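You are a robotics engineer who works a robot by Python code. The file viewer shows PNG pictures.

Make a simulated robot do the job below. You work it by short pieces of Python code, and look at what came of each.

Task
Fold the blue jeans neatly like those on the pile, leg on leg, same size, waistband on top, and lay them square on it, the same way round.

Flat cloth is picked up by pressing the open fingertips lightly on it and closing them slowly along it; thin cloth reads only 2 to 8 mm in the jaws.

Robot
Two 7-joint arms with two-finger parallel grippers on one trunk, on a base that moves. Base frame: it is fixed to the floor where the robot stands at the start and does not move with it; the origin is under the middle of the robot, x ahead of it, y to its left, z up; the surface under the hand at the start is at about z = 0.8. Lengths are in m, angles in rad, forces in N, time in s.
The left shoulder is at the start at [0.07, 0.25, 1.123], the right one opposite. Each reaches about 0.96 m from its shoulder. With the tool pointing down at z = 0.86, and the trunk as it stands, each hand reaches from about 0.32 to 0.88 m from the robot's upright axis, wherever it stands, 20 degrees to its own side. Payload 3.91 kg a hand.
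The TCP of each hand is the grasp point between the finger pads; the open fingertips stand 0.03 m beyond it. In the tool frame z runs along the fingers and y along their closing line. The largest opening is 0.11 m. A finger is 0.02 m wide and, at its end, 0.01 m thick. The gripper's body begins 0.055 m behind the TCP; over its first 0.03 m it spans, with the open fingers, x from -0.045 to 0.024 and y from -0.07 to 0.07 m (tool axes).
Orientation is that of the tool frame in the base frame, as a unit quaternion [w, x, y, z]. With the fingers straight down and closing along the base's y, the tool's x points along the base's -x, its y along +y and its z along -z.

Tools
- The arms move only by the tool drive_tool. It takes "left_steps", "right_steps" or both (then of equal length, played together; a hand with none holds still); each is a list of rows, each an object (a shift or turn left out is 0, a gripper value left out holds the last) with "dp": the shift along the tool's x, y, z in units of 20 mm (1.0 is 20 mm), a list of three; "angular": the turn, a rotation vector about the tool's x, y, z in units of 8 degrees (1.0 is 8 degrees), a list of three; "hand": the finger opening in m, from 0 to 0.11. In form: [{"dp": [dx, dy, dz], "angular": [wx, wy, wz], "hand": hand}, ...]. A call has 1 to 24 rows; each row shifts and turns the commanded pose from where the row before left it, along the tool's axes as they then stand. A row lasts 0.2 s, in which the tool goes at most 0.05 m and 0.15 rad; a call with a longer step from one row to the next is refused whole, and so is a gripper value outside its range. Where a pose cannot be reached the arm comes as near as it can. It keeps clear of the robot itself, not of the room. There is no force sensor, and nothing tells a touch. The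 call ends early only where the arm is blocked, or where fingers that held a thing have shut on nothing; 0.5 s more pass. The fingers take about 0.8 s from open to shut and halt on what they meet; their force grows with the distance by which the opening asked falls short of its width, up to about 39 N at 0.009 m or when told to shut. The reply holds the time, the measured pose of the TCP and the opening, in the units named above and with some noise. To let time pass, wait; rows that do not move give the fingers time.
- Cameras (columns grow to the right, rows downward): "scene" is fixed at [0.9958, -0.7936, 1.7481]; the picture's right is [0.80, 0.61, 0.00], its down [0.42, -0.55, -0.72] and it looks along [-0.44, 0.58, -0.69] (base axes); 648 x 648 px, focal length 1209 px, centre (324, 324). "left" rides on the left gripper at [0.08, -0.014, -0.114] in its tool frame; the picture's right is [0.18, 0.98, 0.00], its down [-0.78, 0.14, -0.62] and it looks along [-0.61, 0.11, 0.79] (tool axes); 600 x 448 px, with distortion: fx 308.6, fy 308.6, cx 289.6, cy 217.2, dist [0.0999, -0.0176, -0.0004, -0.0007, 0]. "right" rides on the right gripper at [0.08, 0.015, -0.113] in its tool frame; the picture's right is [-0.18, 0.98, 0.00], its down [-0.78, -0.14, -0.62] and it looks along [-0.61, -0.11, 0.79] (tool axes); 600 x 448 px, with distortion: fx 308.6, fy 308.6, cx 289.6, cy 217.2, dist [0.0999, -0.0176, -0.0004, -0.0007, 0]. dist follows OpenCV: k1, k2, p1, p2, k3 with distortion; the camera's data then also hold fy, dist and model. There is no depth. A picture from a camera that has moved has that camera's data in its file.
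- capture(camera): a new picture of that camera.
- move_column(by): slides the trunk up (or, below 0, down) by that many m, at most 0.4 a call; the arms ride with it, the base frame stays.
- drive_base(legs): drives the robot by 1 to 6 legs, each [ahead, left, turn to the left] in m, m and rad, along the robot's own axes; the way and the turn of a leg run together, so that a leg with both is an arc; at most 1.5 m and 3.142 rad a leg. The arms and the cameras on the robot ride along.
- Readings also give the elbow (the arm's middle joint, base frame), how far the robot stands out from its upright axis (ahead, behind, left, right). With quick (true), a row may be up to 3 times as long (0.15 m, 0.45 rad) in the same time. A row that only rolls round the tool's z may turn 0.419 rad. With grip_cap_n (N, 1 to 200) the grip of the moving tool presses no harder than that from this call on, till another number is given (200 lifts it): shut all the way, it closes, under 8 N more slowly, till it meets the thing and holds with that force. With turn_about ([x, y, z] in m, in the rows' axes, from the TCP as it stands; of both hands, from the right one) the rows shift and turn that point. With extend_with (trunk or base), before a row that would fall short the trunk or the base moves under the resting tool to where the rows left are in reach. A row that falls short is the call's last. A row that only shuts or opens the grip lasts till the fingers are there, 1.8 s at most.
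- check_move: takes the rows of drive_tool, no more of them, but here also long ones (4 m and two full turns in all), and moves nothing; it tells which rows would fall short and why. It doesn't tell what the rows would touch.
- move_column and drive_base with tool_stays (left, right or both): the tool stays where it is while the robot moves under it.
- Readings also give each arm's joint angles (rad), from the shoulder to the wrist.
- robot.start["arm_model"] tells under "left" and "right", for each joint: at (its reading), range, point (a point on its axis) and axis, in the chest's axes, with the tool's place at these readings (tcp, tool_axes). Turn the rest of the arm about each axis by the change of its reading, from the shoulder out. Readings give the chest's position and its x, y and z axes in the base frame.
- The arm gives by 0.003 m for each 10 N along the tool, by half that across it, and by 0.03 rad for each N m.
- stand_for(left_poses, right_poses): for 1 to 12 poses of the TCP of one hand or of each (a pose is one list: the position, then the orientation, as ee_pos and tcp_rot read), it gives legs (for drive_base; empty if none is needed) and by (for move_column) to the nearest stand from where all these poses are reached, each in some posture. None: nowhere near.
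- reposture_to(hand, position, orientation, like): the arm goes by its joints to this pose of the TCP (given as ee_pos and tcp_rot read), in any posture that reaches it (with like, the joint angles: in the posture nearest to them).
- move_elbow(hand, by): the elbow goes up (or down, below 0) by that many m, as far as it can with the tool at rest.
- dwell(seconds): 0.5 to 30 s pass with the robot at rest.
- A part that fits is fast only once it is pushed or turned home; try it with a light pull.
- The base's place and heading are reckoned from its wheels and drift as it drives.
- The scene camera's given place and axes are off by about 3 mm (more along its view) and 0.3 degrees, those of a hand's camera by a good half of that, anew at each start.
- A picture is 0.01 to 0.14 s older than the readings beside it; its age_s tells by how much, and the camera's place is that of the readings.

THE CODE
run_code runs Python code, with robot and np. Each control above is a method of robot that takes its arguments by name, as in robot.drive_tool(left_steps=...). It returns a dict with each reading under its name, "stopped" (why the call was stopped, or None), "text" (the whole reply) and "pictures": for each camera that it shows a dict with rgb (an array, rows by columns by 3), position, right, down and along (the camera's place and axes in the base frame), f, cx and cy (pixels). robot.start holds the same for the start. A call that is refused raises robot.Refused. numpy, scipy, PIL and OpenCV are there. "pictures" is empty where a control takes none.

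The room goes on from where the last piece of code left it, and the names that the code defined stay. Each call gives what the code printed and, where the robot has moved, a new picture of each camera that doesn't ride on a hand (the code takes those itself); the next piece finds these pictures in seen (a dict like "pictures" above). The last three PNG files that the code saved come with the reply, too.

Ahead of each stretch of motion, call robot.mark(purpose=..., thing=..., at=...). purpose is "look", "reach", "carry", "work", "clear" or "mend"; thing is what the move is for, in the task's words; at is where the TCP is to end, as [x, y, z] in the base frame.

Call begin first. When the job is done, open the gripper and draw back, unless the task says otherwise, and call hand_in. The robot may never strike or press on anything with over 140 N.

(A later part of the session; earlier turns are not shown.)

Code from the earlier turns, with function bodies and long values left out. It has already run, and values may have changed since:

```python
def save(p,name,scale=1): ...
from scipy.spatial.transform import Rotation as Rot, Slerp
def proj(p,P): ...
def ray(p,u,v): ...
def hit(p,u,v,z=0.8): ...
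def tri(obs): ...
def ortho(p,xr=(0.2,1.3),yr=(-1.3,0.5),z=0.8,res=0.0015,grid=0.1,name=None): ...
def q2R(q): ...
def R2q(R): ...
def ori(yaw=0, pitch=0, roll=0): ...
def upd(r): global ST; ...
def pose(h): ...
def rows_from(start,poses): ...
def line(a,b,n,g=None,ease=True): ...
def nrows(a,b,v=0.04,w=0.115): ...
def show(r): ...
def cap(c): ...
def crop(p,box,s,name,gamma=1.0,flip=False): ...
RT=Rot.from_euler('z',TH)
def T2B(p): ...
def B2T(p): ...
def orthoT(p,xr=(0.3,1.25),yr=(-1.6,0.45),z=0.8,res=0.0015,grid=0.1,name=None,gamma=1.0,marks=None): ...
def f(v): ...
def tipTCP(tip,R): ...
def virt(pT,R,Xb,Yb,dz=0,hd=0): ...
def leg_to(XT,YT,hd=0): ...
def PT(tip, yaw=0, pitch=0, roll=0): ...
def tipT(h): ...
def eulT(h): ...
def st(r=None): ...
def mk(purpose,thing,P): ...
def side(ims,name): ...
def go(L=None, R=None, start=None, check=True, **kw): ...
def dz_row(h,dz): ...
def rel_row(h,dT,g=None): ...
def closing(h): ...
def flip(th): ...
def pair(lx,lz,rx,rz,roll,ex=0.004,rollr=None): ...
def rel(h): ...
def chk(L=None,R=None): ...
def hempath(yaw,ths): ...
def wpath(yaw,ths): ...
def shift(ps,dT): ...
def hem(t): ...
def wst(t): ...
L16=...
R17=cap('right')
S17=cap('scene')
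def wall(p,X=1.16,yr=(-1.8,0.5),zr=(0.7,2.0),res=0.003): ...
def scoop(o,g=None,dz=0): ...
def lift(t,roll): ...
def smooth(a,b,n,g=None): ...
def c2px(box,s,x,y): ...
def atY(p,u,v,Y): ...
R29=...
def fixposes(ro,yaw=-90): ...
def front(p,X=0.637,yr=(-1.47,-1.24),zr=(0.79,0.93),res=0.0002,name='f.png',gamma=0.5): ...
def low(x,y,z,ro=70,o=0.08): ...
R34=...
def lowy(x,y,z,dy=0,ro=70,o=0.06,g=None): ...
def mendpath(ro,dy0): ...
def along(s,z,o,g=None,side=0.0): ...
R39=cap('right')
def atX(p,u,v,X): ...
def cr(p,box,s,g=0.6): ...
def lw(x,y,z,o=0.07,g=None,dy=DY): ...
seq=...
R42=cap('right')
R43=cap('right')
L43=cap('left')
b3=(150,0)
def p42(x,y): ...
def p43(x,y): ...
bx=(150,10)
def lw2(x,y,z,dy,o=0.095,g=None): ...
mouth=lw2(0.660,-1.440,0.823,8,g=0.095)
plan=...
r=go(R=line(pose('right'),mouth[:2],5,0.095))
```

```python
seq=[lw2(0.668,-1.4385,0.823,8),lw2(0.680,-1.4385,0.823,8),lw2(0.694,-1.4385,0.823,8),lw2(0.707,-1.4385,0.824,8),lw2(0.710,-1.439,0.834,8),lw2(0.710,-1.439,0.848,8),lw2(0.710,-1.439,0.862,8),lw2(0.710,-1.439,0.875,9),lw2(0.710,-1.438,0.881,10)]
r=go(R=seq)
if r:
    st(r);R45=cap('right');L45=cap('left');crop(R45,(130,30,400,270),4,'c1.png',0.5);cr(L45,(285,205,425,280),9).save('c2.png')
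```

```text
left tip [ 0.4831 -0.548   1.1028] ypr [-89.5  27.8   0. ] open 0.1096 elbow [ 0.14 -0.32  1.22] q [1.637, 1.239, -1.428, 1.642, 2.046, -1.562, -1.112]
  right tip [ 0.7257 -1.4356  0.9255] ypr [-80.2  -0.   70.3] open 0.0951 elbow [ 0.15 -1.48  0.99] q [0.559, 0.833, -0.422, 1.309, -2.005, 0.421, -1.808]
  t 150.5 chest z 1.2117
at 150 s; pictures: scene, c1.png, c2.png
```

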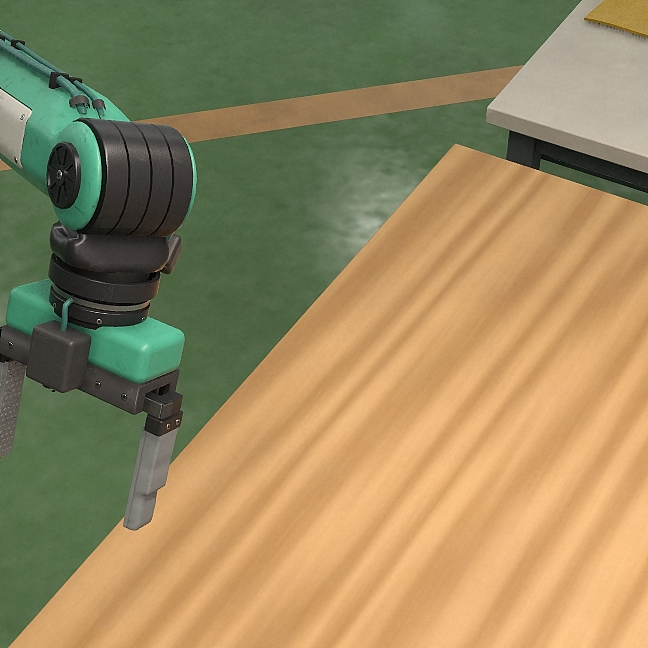

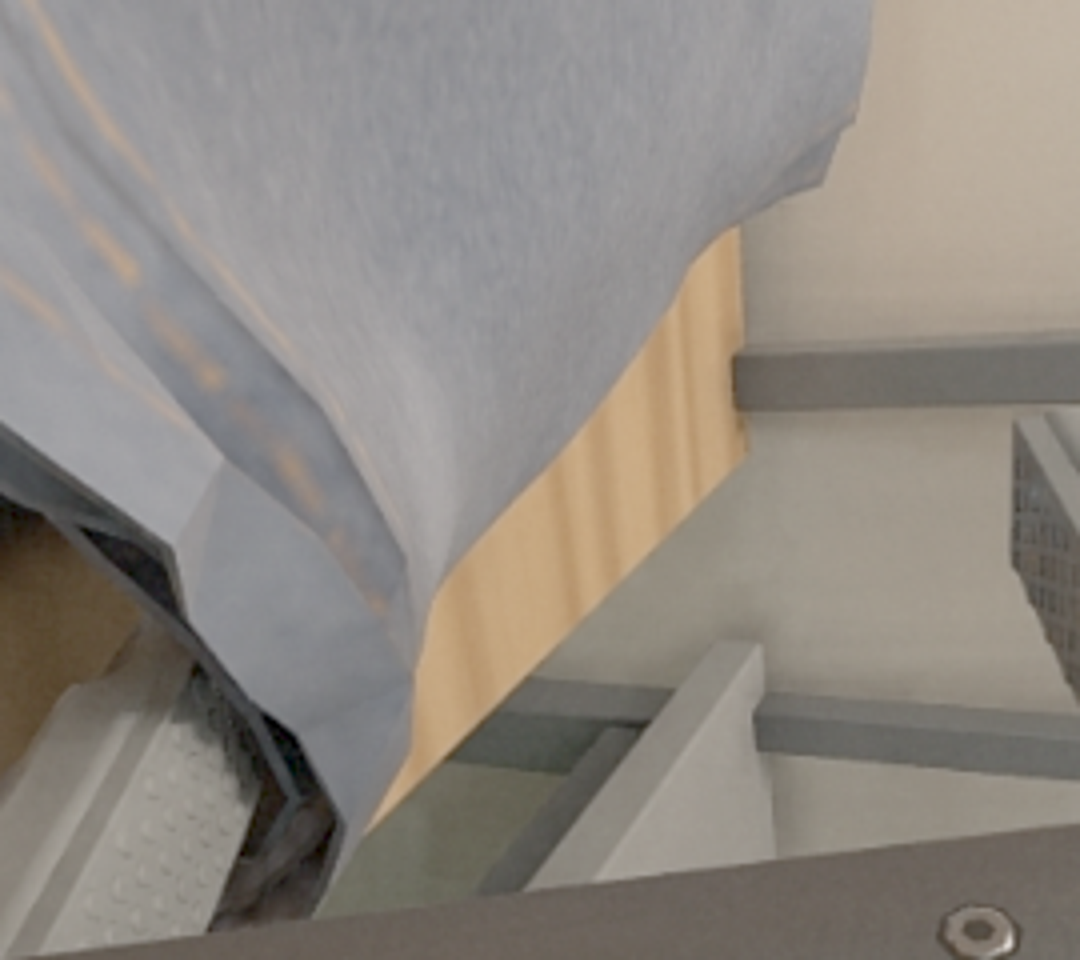

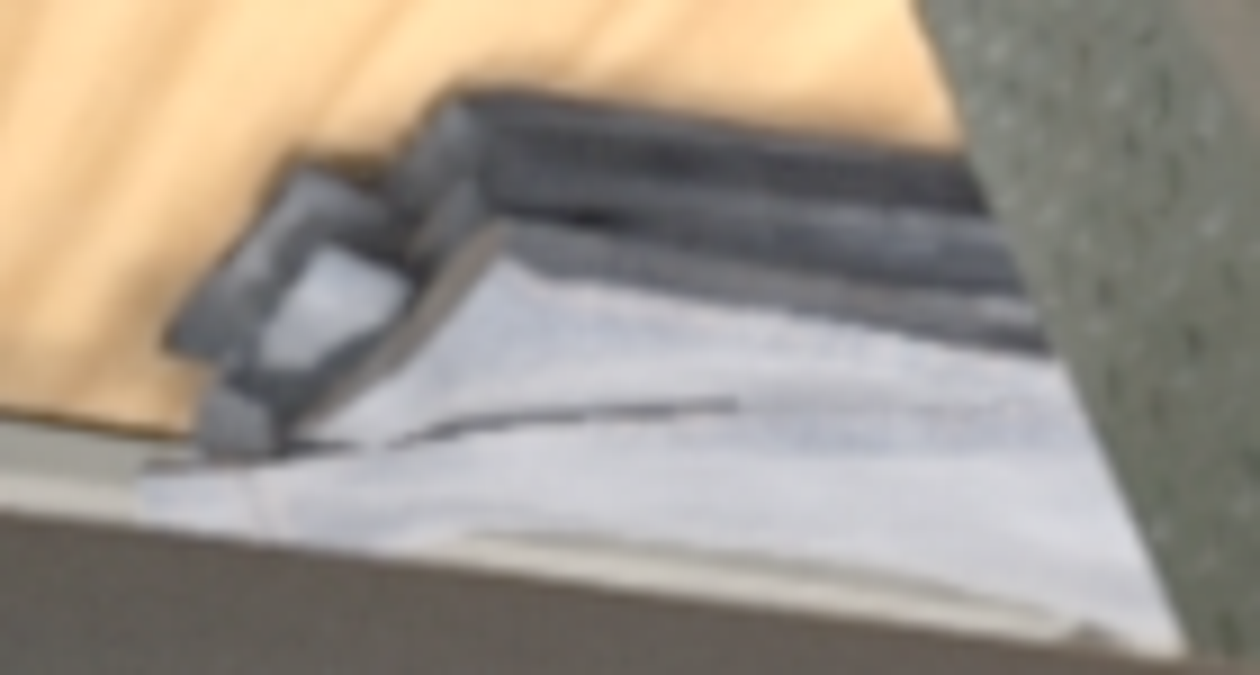

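```python
seq=[lw2(0.709,-1.428,0.881,14,o=0.088,g=0.091),lw2(0.707,-1.417,0.881,18,o=0.078,g=0.083),lw2(0.705,-1.406,0.881,22,o=0.066,g=0.072),lw2(0.704,-1.398,0.881,26,o=0.054,g=0.06),lw2(0.704,-1.398,0.882,26,o=0.042,g=0.048),lw2(0.704,-1.398,0.883,26,o=0.030,g=0.036),lw2(0.704,-1.398,0.884,26,o=0.018,g=0.024),lw2(0.704,-1.398,0.885,26,o=0.010,g=0.014),lw2(0.704,-1.398,0.886,26,o=0.006,g=0.0)]
rows=rows_from(pose('right'),seq)+[{'hand':0.0}]
r=upd(robot.drive_tool(right_steps=rows));st(r)
R46=cap('right');L46=cap('left');save(R46,'R.png',2);crop(R46,(170,0,400,260),4,'c1.png',0.5);cr(L46,(285,205,425,280),9).save('c2.png')
```

```text
left tip [ 0.483  -0.5481  1.1029] ypr [-89.5  27.8   0. ] open 0.1096 elbow [ 0.14 -0.32  1.22] q [1.637, 1.239, -1.428, 1.642, 2.046, -1.562, -1.112]
  right tip [ 0.705  -1.3977  0.8884] ypr [-64.1   0.1  69.6] open 0.0074 elbow [ 0.15 -1.47  0.98] q [0.529, 0.801, -0.391, 1.223, -1.415, 0.569, -2.508]
  t 152.6 chest z 1.2117
at 153 s; pictures: scene, R.png, c1.png, c2.png
```

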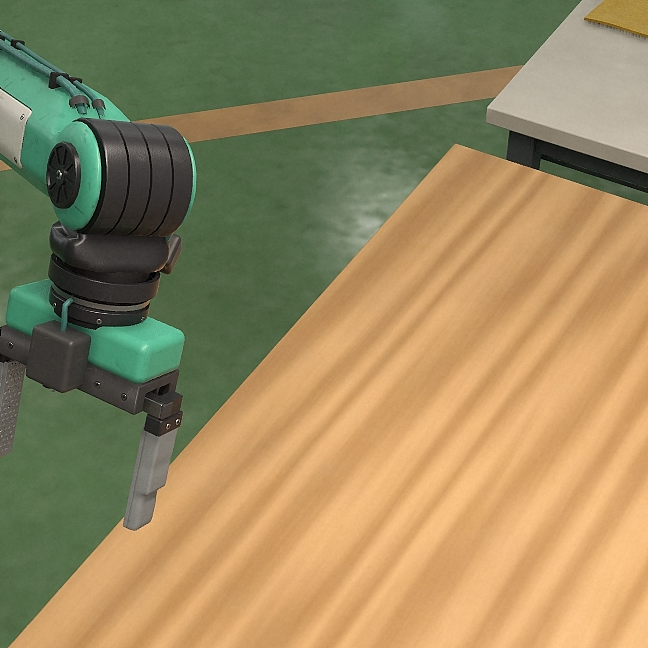

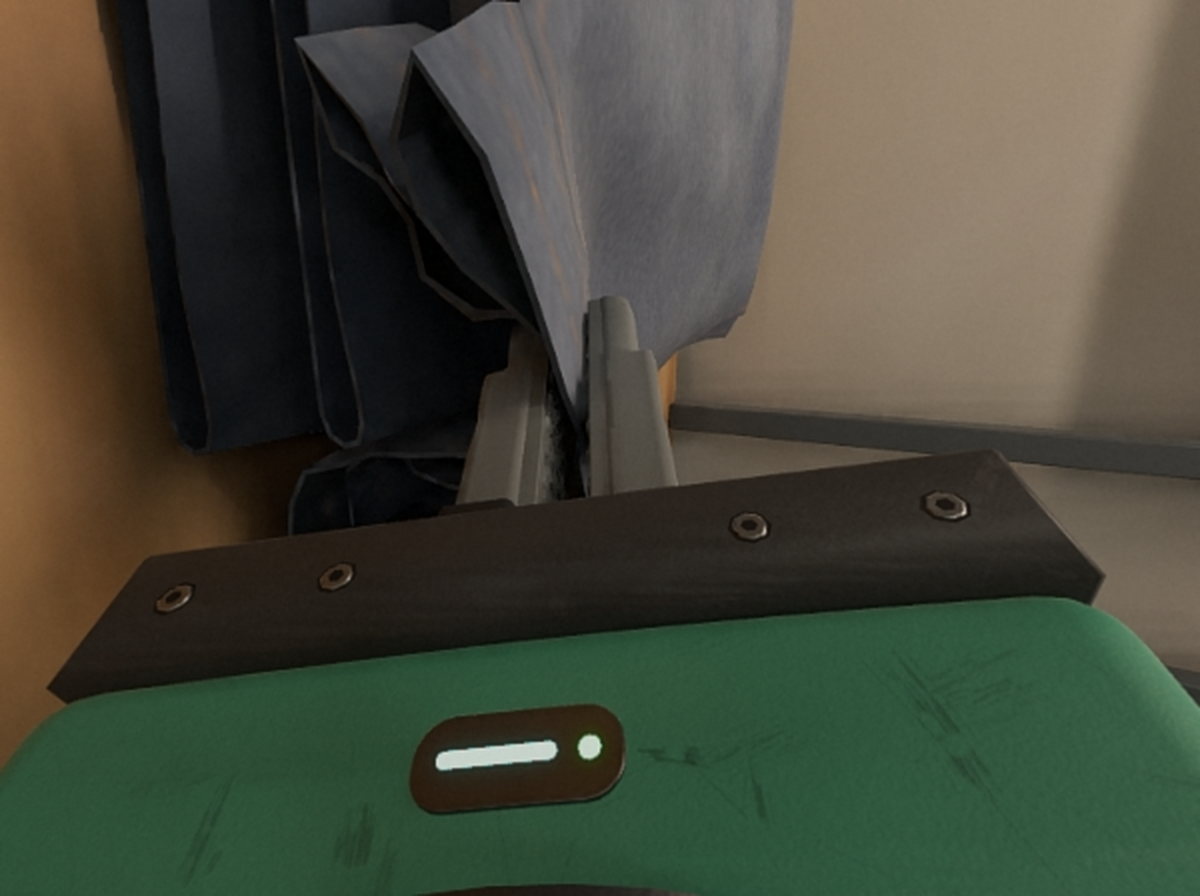

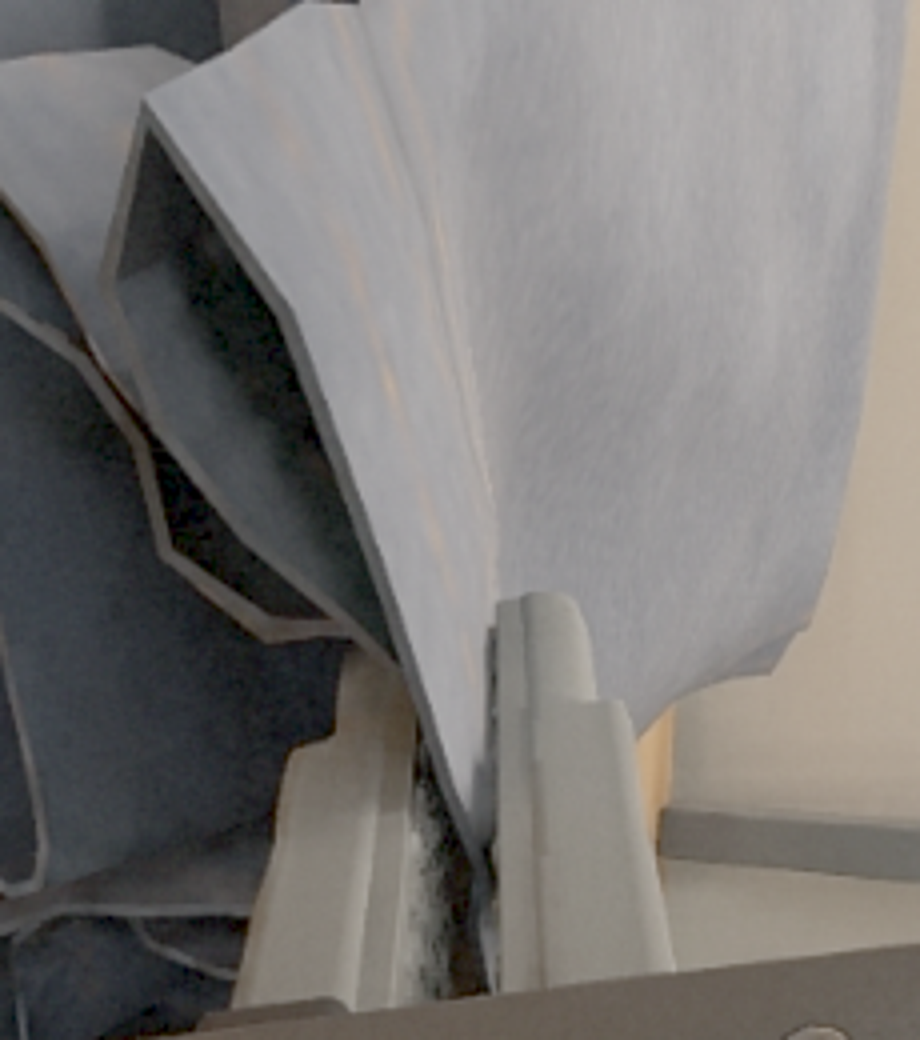

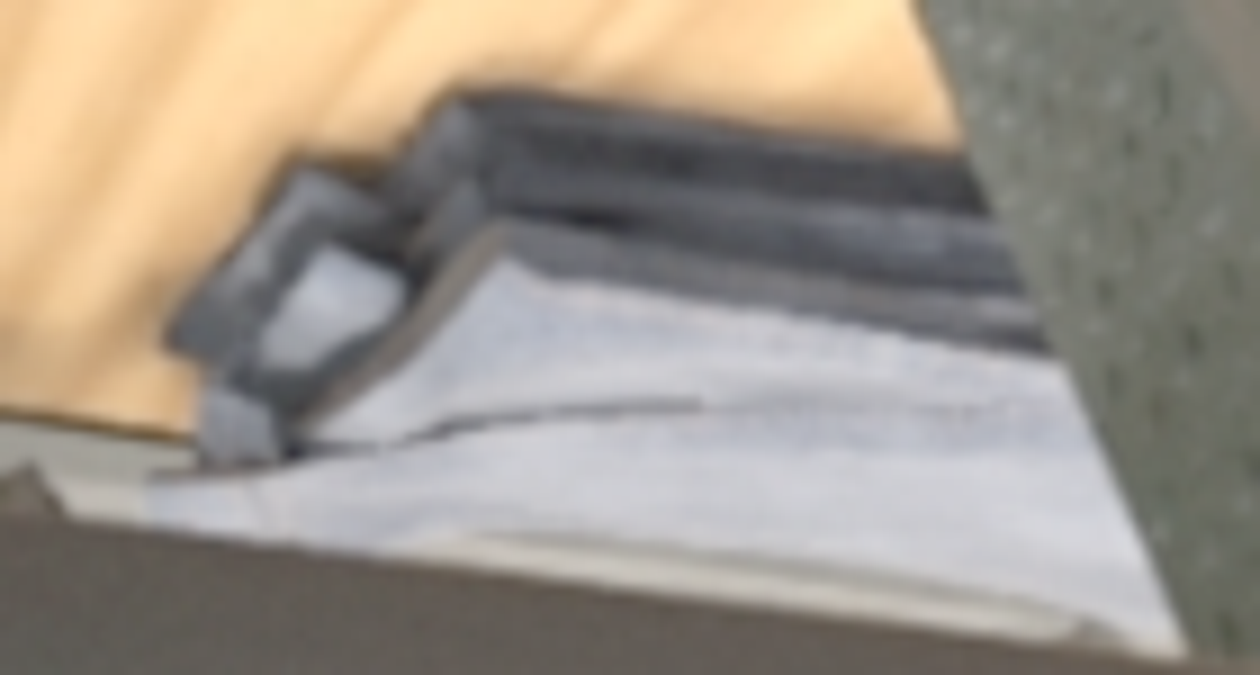

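```python
R47=cap('right'); L47=cap('left')
save(R47,'r.png',2)
print(pose('right'), tipT('right'))
```

```text
(array([ 0.8361, -1.3232,  0.8988]), Rotation.from_matrix(array([[-0.53587694,  0.29262413,  0.79196403],
                            [ 0.84429258,  0.18843775,  0.5016585 ],
                            [-0.00243853,  0.93747658, -0.34803983]]))) [ 0.70502536 -1.39769584  0.88835881]
at 153 s; pictures: r.png
```

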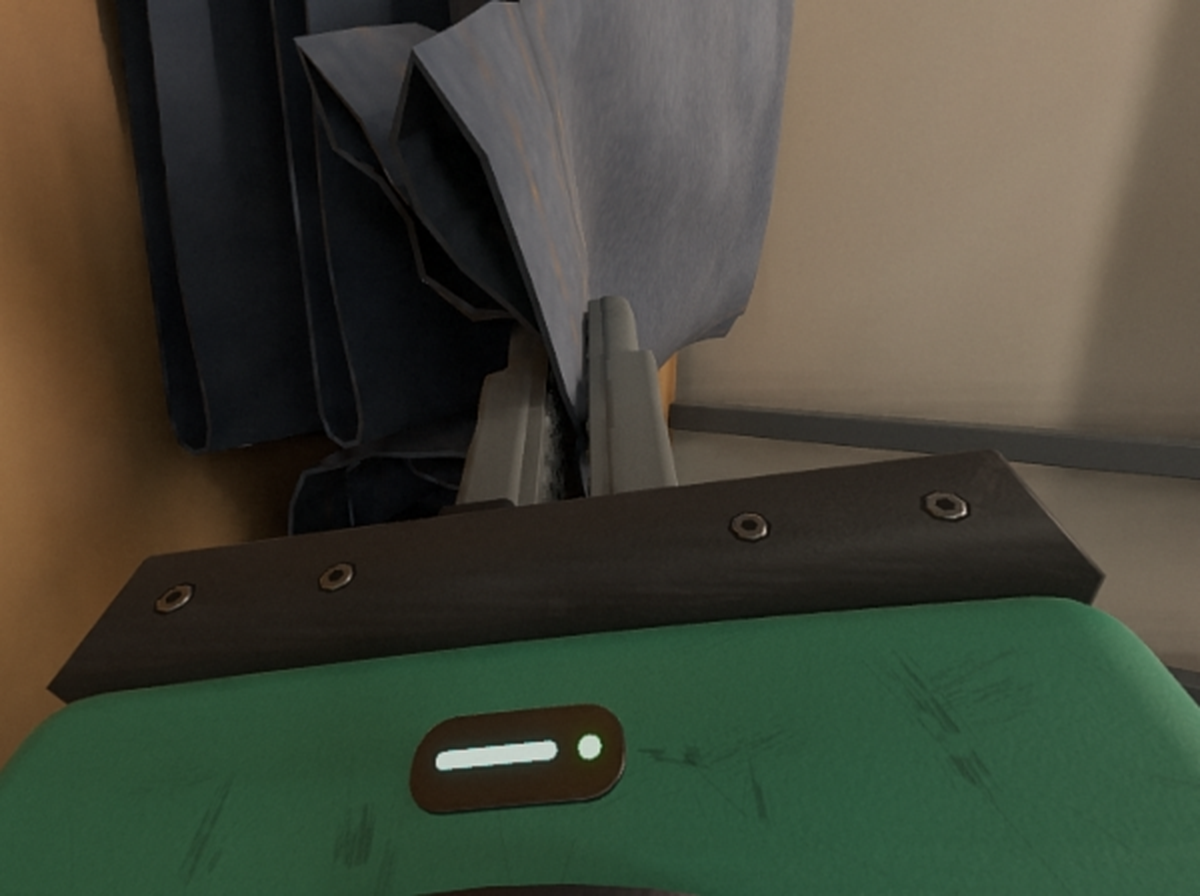

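```python
cr(L47,(255,175,455,300),6).save('l.png')
front(R47,X=0.66,yr=(-1.50,-1.24),zr=(0.79,0.95),res=0.00025)
print(robot.check_move(right_steps=rows_from(pose('right'),[lw2(0.70,-1.40,0.893,28,o=.006),lw2(0.695,-1.35,0.897,19,o=.006),lw2(0.697,-1.295,0.895,9,o=.006)]))['text'])
```

```text
every row is in reach
at 153 s; pictures: scene, l.png, f.png
```

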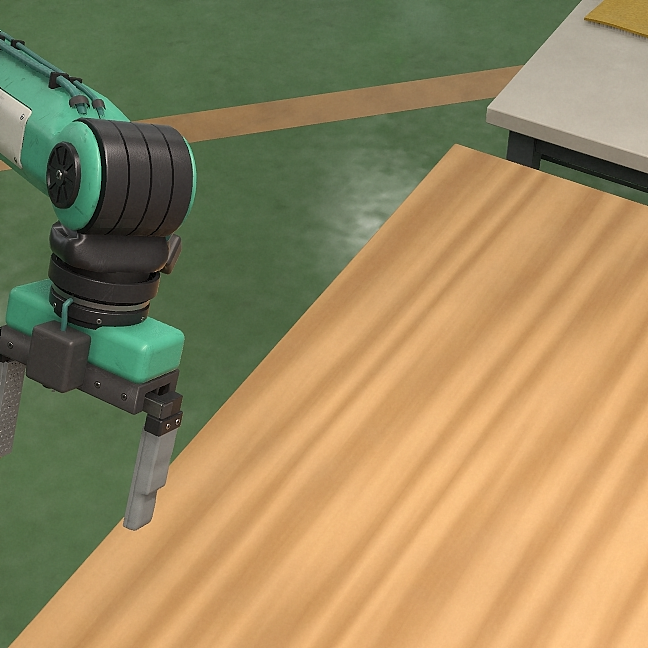

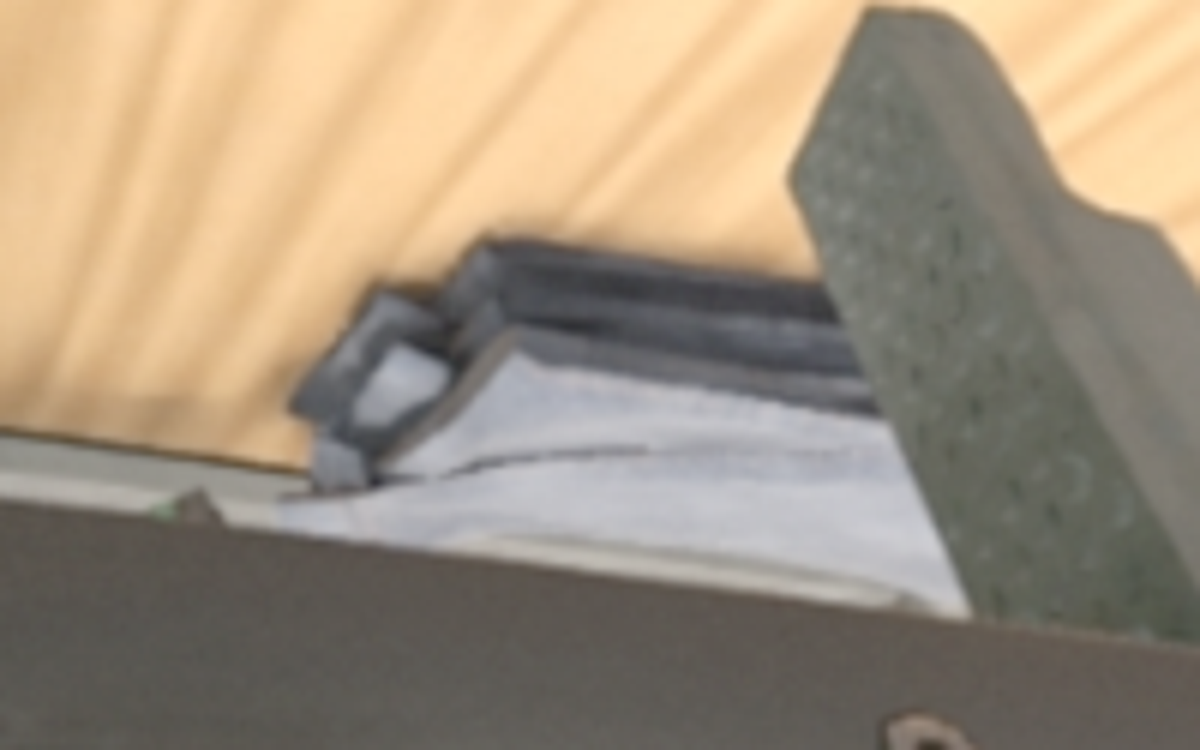

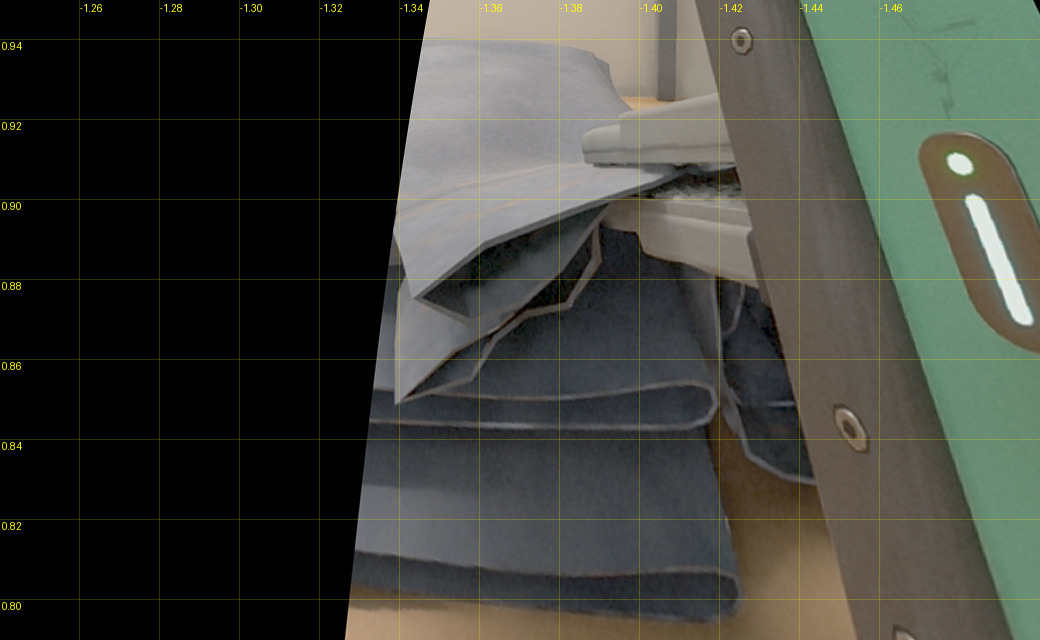

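```python
names=[k for k in list(globals()) if k[0]=='R' and k[1:].isdigit()]
names.sort(key=lambda k:int(k[1:]))
for k in names[-22:]:
    p=globals()[k]
    if isinstance(p,dict) and 'position' in p:
        print(k,np.round(B2T(np.array(p['position'])),3),np.round(RT.inv().apply(p['along']),2))
```

```text
R26 [ 0.937 -1.208  1.292] [ 0.38 -0.61 -0.69]
R27 [ 0.659 -1.211  1.071] [ 0.39 -0.61 -0.69]
R28 [ 0.635 -1.209  1.004] [ 0.34 -0.6  -0.72]
R29 [ 0.63  -1.081  1.291] [ 0.14 -0.61 -0.78]
R30 [ 0.435 -1.261  0.996] [ 0.68 -0.6  -0.42]
R31 [ 0.498 -1.239  0.967] [ 0.7  -0.6  -0.37]
R32 [ 0.553 -1.383  0.968] [ 0.7  -0.61 -0.37]
R33 [ 0.441 -1.281  0.997] [ 0.68 -0.61 -0.42]
R34 [ 0.575 -1.121  1.278] [ 0.22 -0.61 -0.76]
R35 [ 0.476 -1.397  0.956] [ 0.91 -0.2  -0.37]
R36 [ 0.521 -1.375  0.949] [ 0.9  -0.21 -0.37]
R37 [ 0.522 -1.376  0.949] [ 0.9  -0.21 -0.38]
R38 [ 0.493 -1.392  0.946] [ 0.91 -0.2  -0.37]
R39 [ 0.484 -1.395  0.954] [ 0.9  -0.21 -0.38]
R40 [ 0.526 -1.342  0.968] [ 0.91 -0.2  -0.37]
R41 [ 0.541 -1.334  0.968] [ 0.91 -0.2  -0.37]
R42 [ 0.474 -1.372  0.959] [ 0.91 -0.2  -0.37]
R43 [ 0.487 -1.436  0.931] [ 0.88 -0.29 -0.37]
R44 [ 0.537 -1.378  0.931] [ 0.78 -0.5  -0.38]
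R45 [ 0.584 -1.38   0.988] [ 0.8  -0.48 -0.37]
R46 [ 0.553 -1.383  0.952] [ 0.9  -0.24 -0.38]
R47 [ 0.553 -1.383  0.952] [ 0.9  -0.24 -0.38]
at 153 s; pictures: none, as the robot has not moved
```

```python
a=orthoT(R29,xr=(0.55,1.15),yr=(-1.58,-1.05),z=0.885,res=0.0008,grid=0.05,gamma=0.7)
b=orthoT(R34,xr=(0.55,1.15),yr=(-1.58,-1.05),z=0.885,res=0.0008,grid=0.05,gamma=0.7)
side([a,b],'o.png')
save(R34,'r34.png',2)
```

```text
at 153 s; pictures: o.png, r34.png
```

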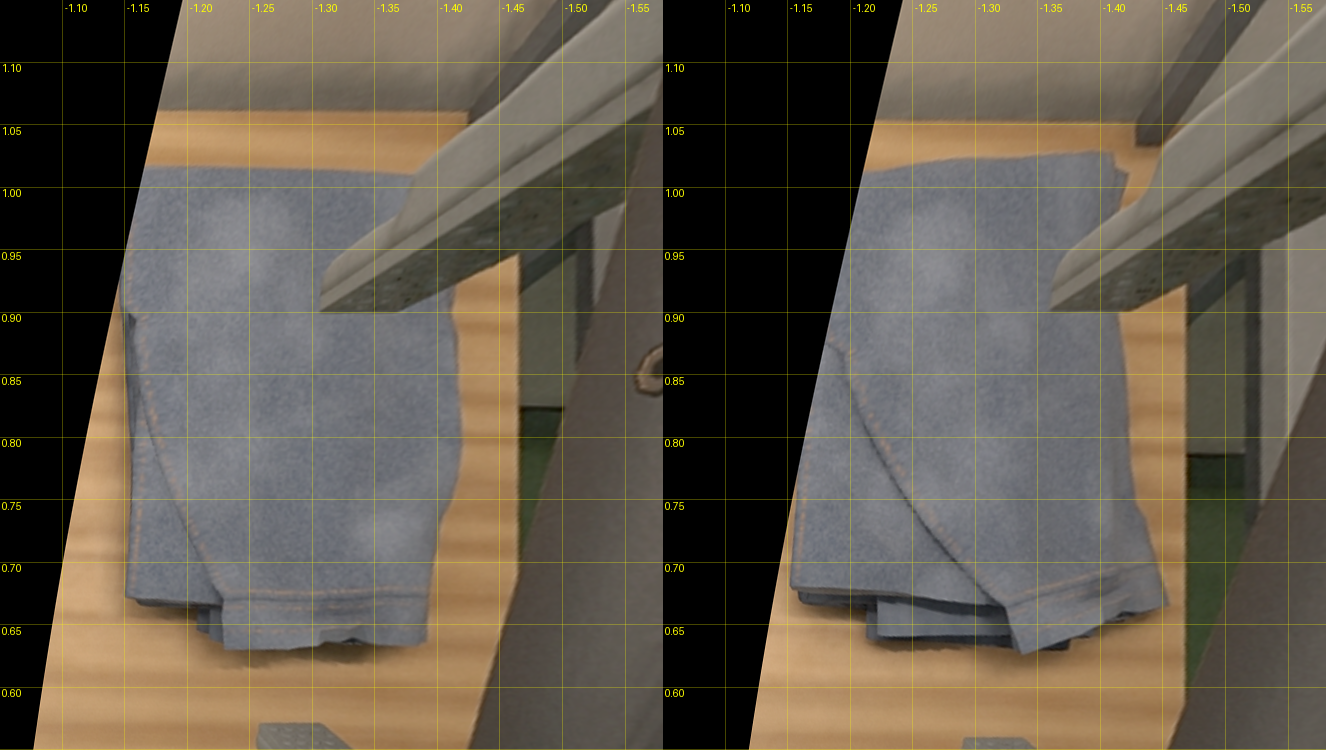

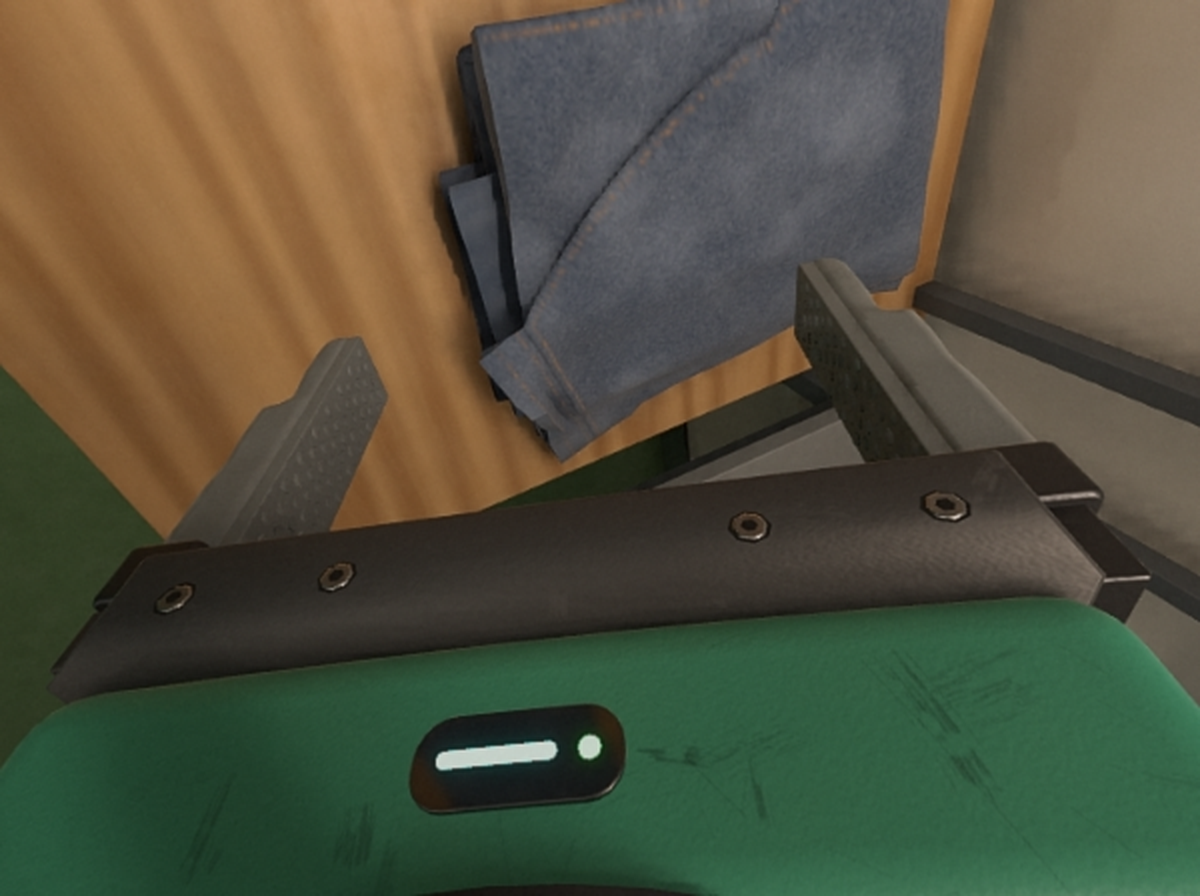

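```python
def lr(x,y,z,dy,phi=0,o=0.006,g=None):
    R=ori(-90+dy,0,70);c=np.array([x,y,z])+o/2*R.apply([0,1,0])
    R=R*Rot.from_euler('z',phi,degrees=True)
    return (T2B(tipTCP(c,R)),RT*R,g)
print(lr(0.704,-1.398,0.886,26)[0],pose('right')[0])
path=[(0.704,-1.398,0.897,26,2),(0.704,-1.395,0.915,25.5,5),(0.703,-1.387,0.931,24,8),(0.702,-1.373,0.939,21.5,10),(0.701,-1.356,0.941,18.5,10),(0.701,-1.340,0.939,15.5,10),(0.701,-1.329,0.936,13.5,9),(0.701,-1.325,0.934,13,9)]
fin=[(0.701,-1.318,0.926,12,7),(0.702,-1.308,0.914,10.5,5),(0.702,-1.299,0.903,9.5,2),(0.702,-1.294,0.897,9,0)]
ps=[lr(*q) for q in path];pf=[lr(*q) for q in fin]
c=robot.check_move(right_steps=rows_from(pose('right'),ps+pf));print(c['text'])
if c['text'].startswith('every'):
    mk('mend','blue jeans (waistband back square on the pile)',ps[-1])
    r=go(R=ps);st(r)
    R48=cap('right');L48=cap('left');save(R48,'r.png',2)
    side([cr(L47,(265,185,425,290),5),cr(L48,(265,185,425,290),5)],'l.png')
```

```text
[ 0.8359772  -1.32318496  0.89907968] [ 0.8361 -1.3232  0.8988]
every row is in reach
  left tip [ 0.4831 -0.5479  1.1028] ypr [-89.7  27.8   0.1] open 0.1096 elbow [ 0.14 -0.32  1.22] q [1.637, 1.239, -1.428, 1.642, 2.046, -1.562, -1.112]
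  right tip [ 0.7018 -1.3241  0.9376] ypr [-79.6  -8.6  70. ] open 0.0073 elbow [ 0.14 -1.47  0.96] q [0.497, 0.775, -0.431, 1.56, -2.382, 0.52, -1.288]
  t 155.0 chest z 1.2117
at 155 s; pictures: scene, r.png, l.png
```

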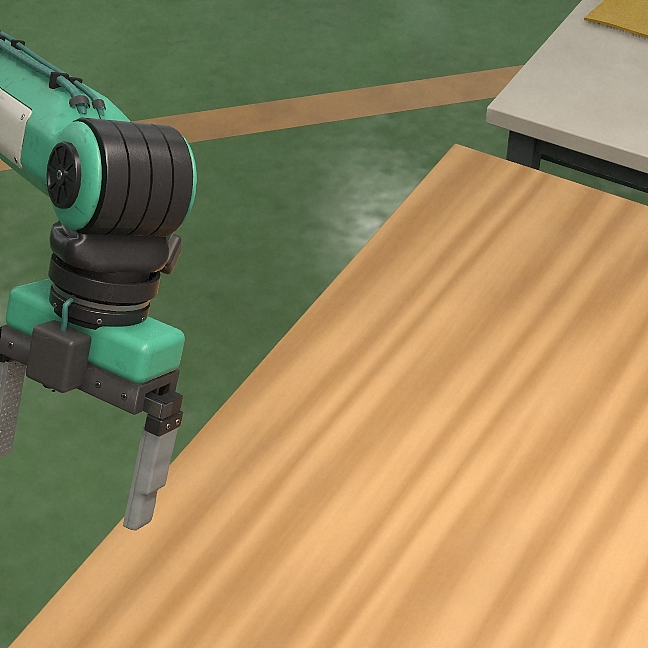

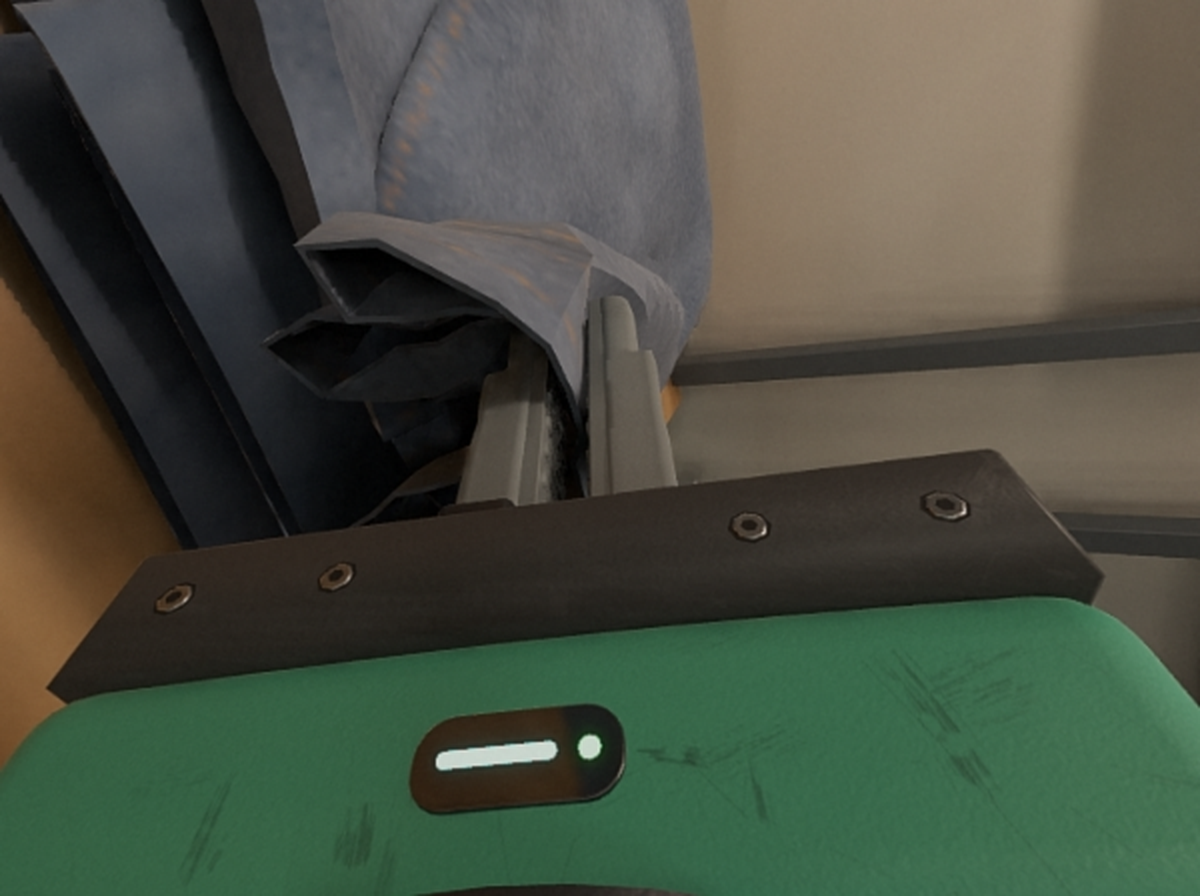

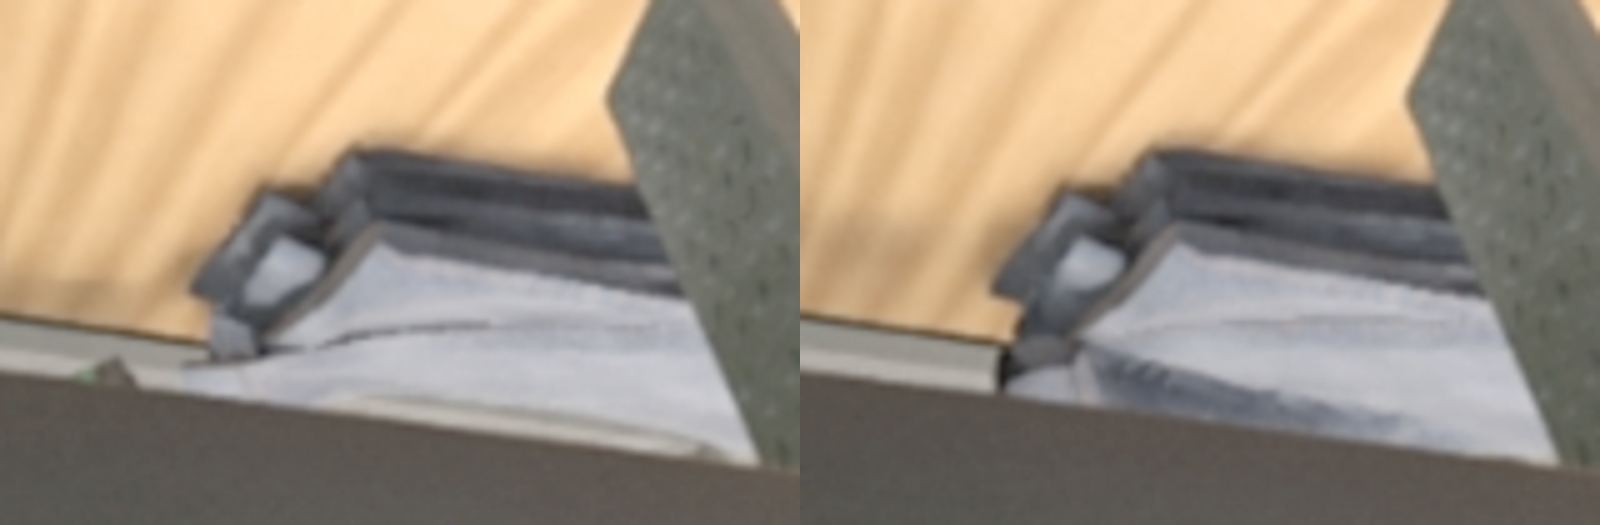

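```python
front(R48,X=0.68,yr=(-1.46,-1.20),zr=(0.81,0.99),res=0.00025,gamma=0.55)
cr(R48,(100,0,400,280),4,0.55).save('c.png')
orthoT(R48,xr=(0.62,1.10),yr=(-1.50,-1.12),z=0.882,res=0.0006,grid=0.05,gamma=0.7,name='o.png')
```

```text
at 155 s; pictures: f.png, c.png, o.png
```

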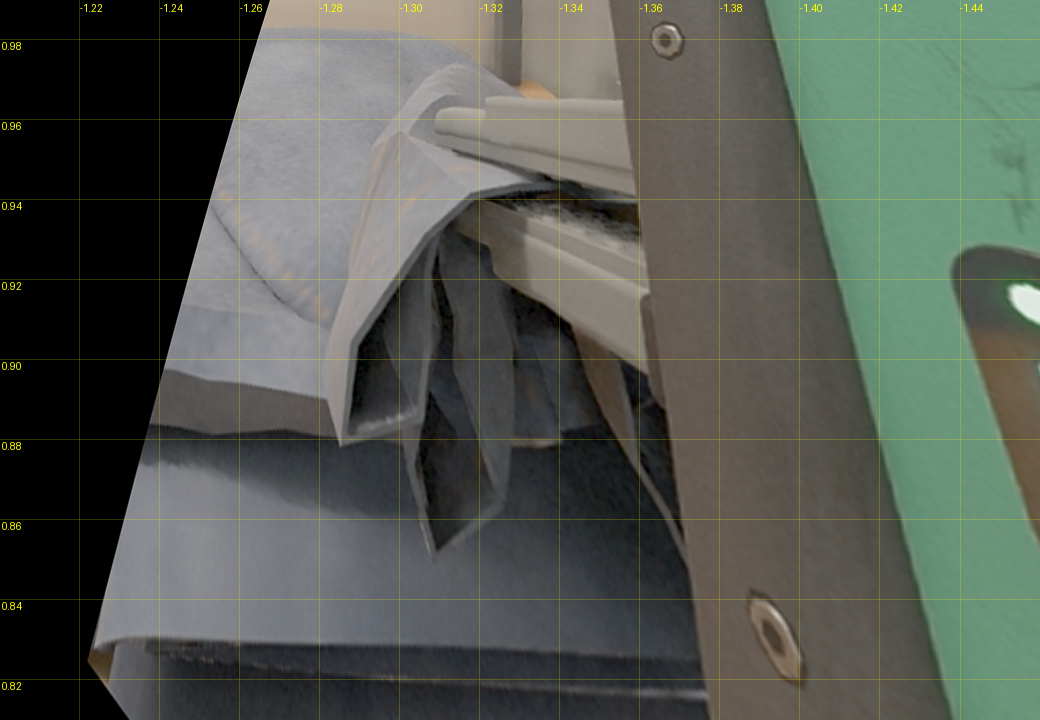

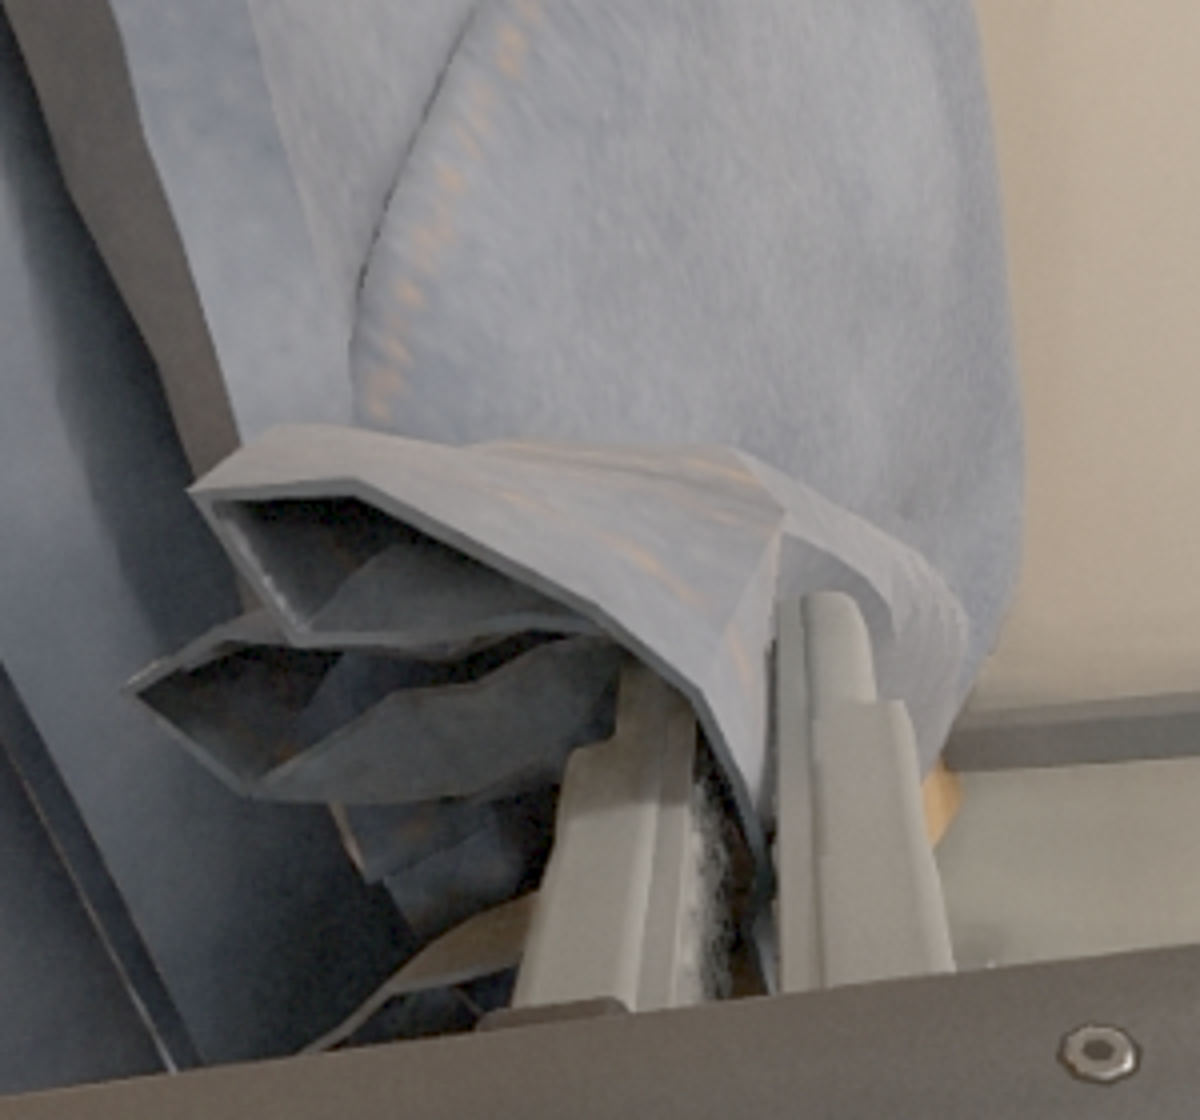

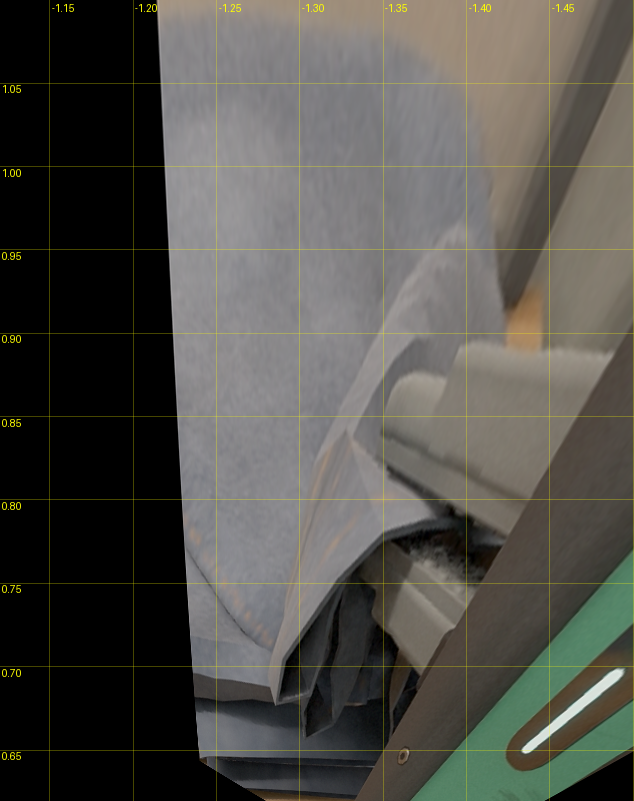

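```python
am=robot.start['arm_model']['right']
print(am['range'])
def PP(x,y,z,dy,roll,phi=0,g=None):
    R=ori(-90+dy,0,roll)*Rot.from_euler('z',phi,degrees=True)
    return (T2B(tipTCP(np.array([x,y,z]),R)),RT*R,g)
def q7(P):
    q=P[1].as_quat();return list(map(float,P[0]))+[float(q[3]),float(q[0]),float(q[1]),float(q[2])]
for spec in [(0.85,-1.30,1.12,9,50),(0.90,-1.30,1.16,9,50),(0.92,-1.30,1.16,9,70),(0.95,-1.30,1.17,9,60),(1.0,-1.30,1.19,9,60),(1.03,-1.30,1.19,9,45),(1.03,-1.30,1.19,9,70)]:
    P=PP(*spec);print(spec);chk(R=line(pose('right'),P,12))
    s=robot.stand_for(right_poses=[q7(P)]);print('   ',s['text'][:300])
```

```text
[[-1.15192, 2.96706], [-0.40143, 2.56563], [-2.56563, 2.56563], [0.03491, 2.51327], [-2.86234, 2.86234], [-2.00713, 2.00713], [-3.00197, 3.00197]]
(0.85, -1.3, 1.12, 9, 50)
every row is in reach
    legs: [[0.15, 0.0, 0.0]]
by: 0.0
(0.9, -1.3, 1.16, 9, 50)
every row is in reach
    legs: [[0.15, 0.0, 0.0]]
by: 0.0
(0.92, -1.3, 1.16, 9, 70)
every row is in reach
    legs: [[0.15, 0.0, 0.0]]
by: 0.0
(0.95, -1.3, 1.17, 9, 60)
right hand would fall short: row 12 (row 12: the arm is stretched; short by 0.021 m and 0.017 rad; no clear posture reaches the last pose from here; it does with the base 0.1 m ahead and 0.0 to the left; with extend_with the robot looks for a place from which the rows are in reach)
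    legs: [[0.225, 0.0, 0.0]]
by: 0.0
(1.0, -1.3, 1.19, 9, 60)
right hand would fall short: row 10, 11, 12 (row 10: the arm is stretched; short by 0.033 m and 0.017 rad; no clear posture reaches the last pose from here; it does with the base 0.2 m ahead and 0.0 to the left; with extend_with the robot looks for a place from which the rows are in reach)
    legs: [[0.225, -0.075, 0.0]]
by: 0.0
(1.03, -1.3, 1.19, 9, 45)
right hand would fall short: row 8, 9, 10, 11, 12 (row 8: the arm is stretched; short by 0.017 m and 0.017 rad; no clear posture reaches the last pose from here; it does with the base 0.2 m ahead and 0.0 to the left; with extend_with the robot looks for a place from which the rows are in reach)
    legs: [[0.3, -0.075, 0.0]]
by: 0.0
(1.03, -1.3, 1.19, 9, 70)
right hand would fall short: row 9, 10, 11, 12 (row 9: the arm is stretched; short by 0.016 m and 0.0 rad; no clear posture reaches the last pose from here; it does with the base 0.2 m ahead and 0.0 to the left; with extend_with the robot looks for a place from which the rows are in reach)
    legs: [[0.225, -0.075, 0.0]]
by: 0.0
at 156 s; pictures: scene
```

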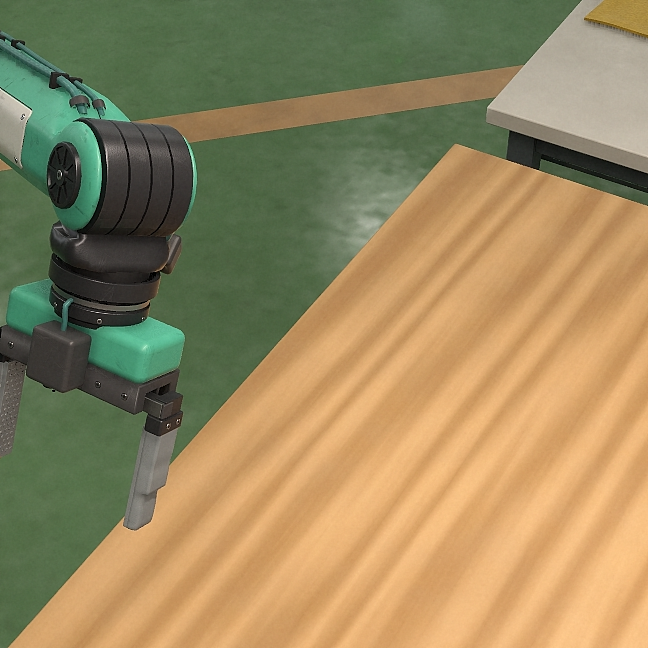

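```python
import linecache
ks=[k for k in linecache.cache if 'site-packages' not in k and not k.startswith('/usr')]
print(len(ks),ks[:3],ks[-3:])
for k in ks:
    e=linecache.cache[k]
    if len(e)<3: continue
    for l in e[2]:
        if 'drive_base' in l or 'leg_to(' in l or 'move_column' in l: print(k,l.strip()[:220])
```

```text
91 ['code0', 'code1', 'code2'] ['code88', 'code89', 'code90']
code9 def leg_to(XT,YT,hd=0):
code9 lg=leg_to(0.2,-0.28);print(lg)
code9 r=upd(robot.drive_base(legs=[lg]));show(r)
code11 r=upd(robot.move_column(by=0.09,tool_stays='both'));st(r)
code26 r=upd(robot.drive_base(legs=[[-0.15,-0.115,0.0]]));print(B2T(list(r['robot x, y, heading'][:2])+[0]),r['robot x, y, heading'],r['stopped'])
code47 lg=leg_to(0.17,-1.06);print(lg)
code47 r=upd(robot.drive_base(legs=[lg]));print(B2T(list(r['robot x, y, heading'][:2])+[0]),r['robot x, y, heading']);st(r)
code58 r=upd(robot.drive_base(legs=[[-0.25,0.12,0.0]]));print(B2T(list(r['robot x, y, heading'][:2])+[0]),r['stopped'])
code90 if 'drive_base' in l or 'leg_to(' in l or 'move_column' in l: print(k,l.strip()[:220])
at 156 s; pictures: none, as the robot has not moved
```

```python
side([cr(S17,(100,100,648,648),2,0.8)],'a.png')
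side([cr(R17,(0,0,600,448),2,0.7)],'b.png')
side([cr(L16,(0,0,600,448),2,0.7)],'c.png')
```

```text
at 156 s; pictures: a.png, b.png, c.png
```

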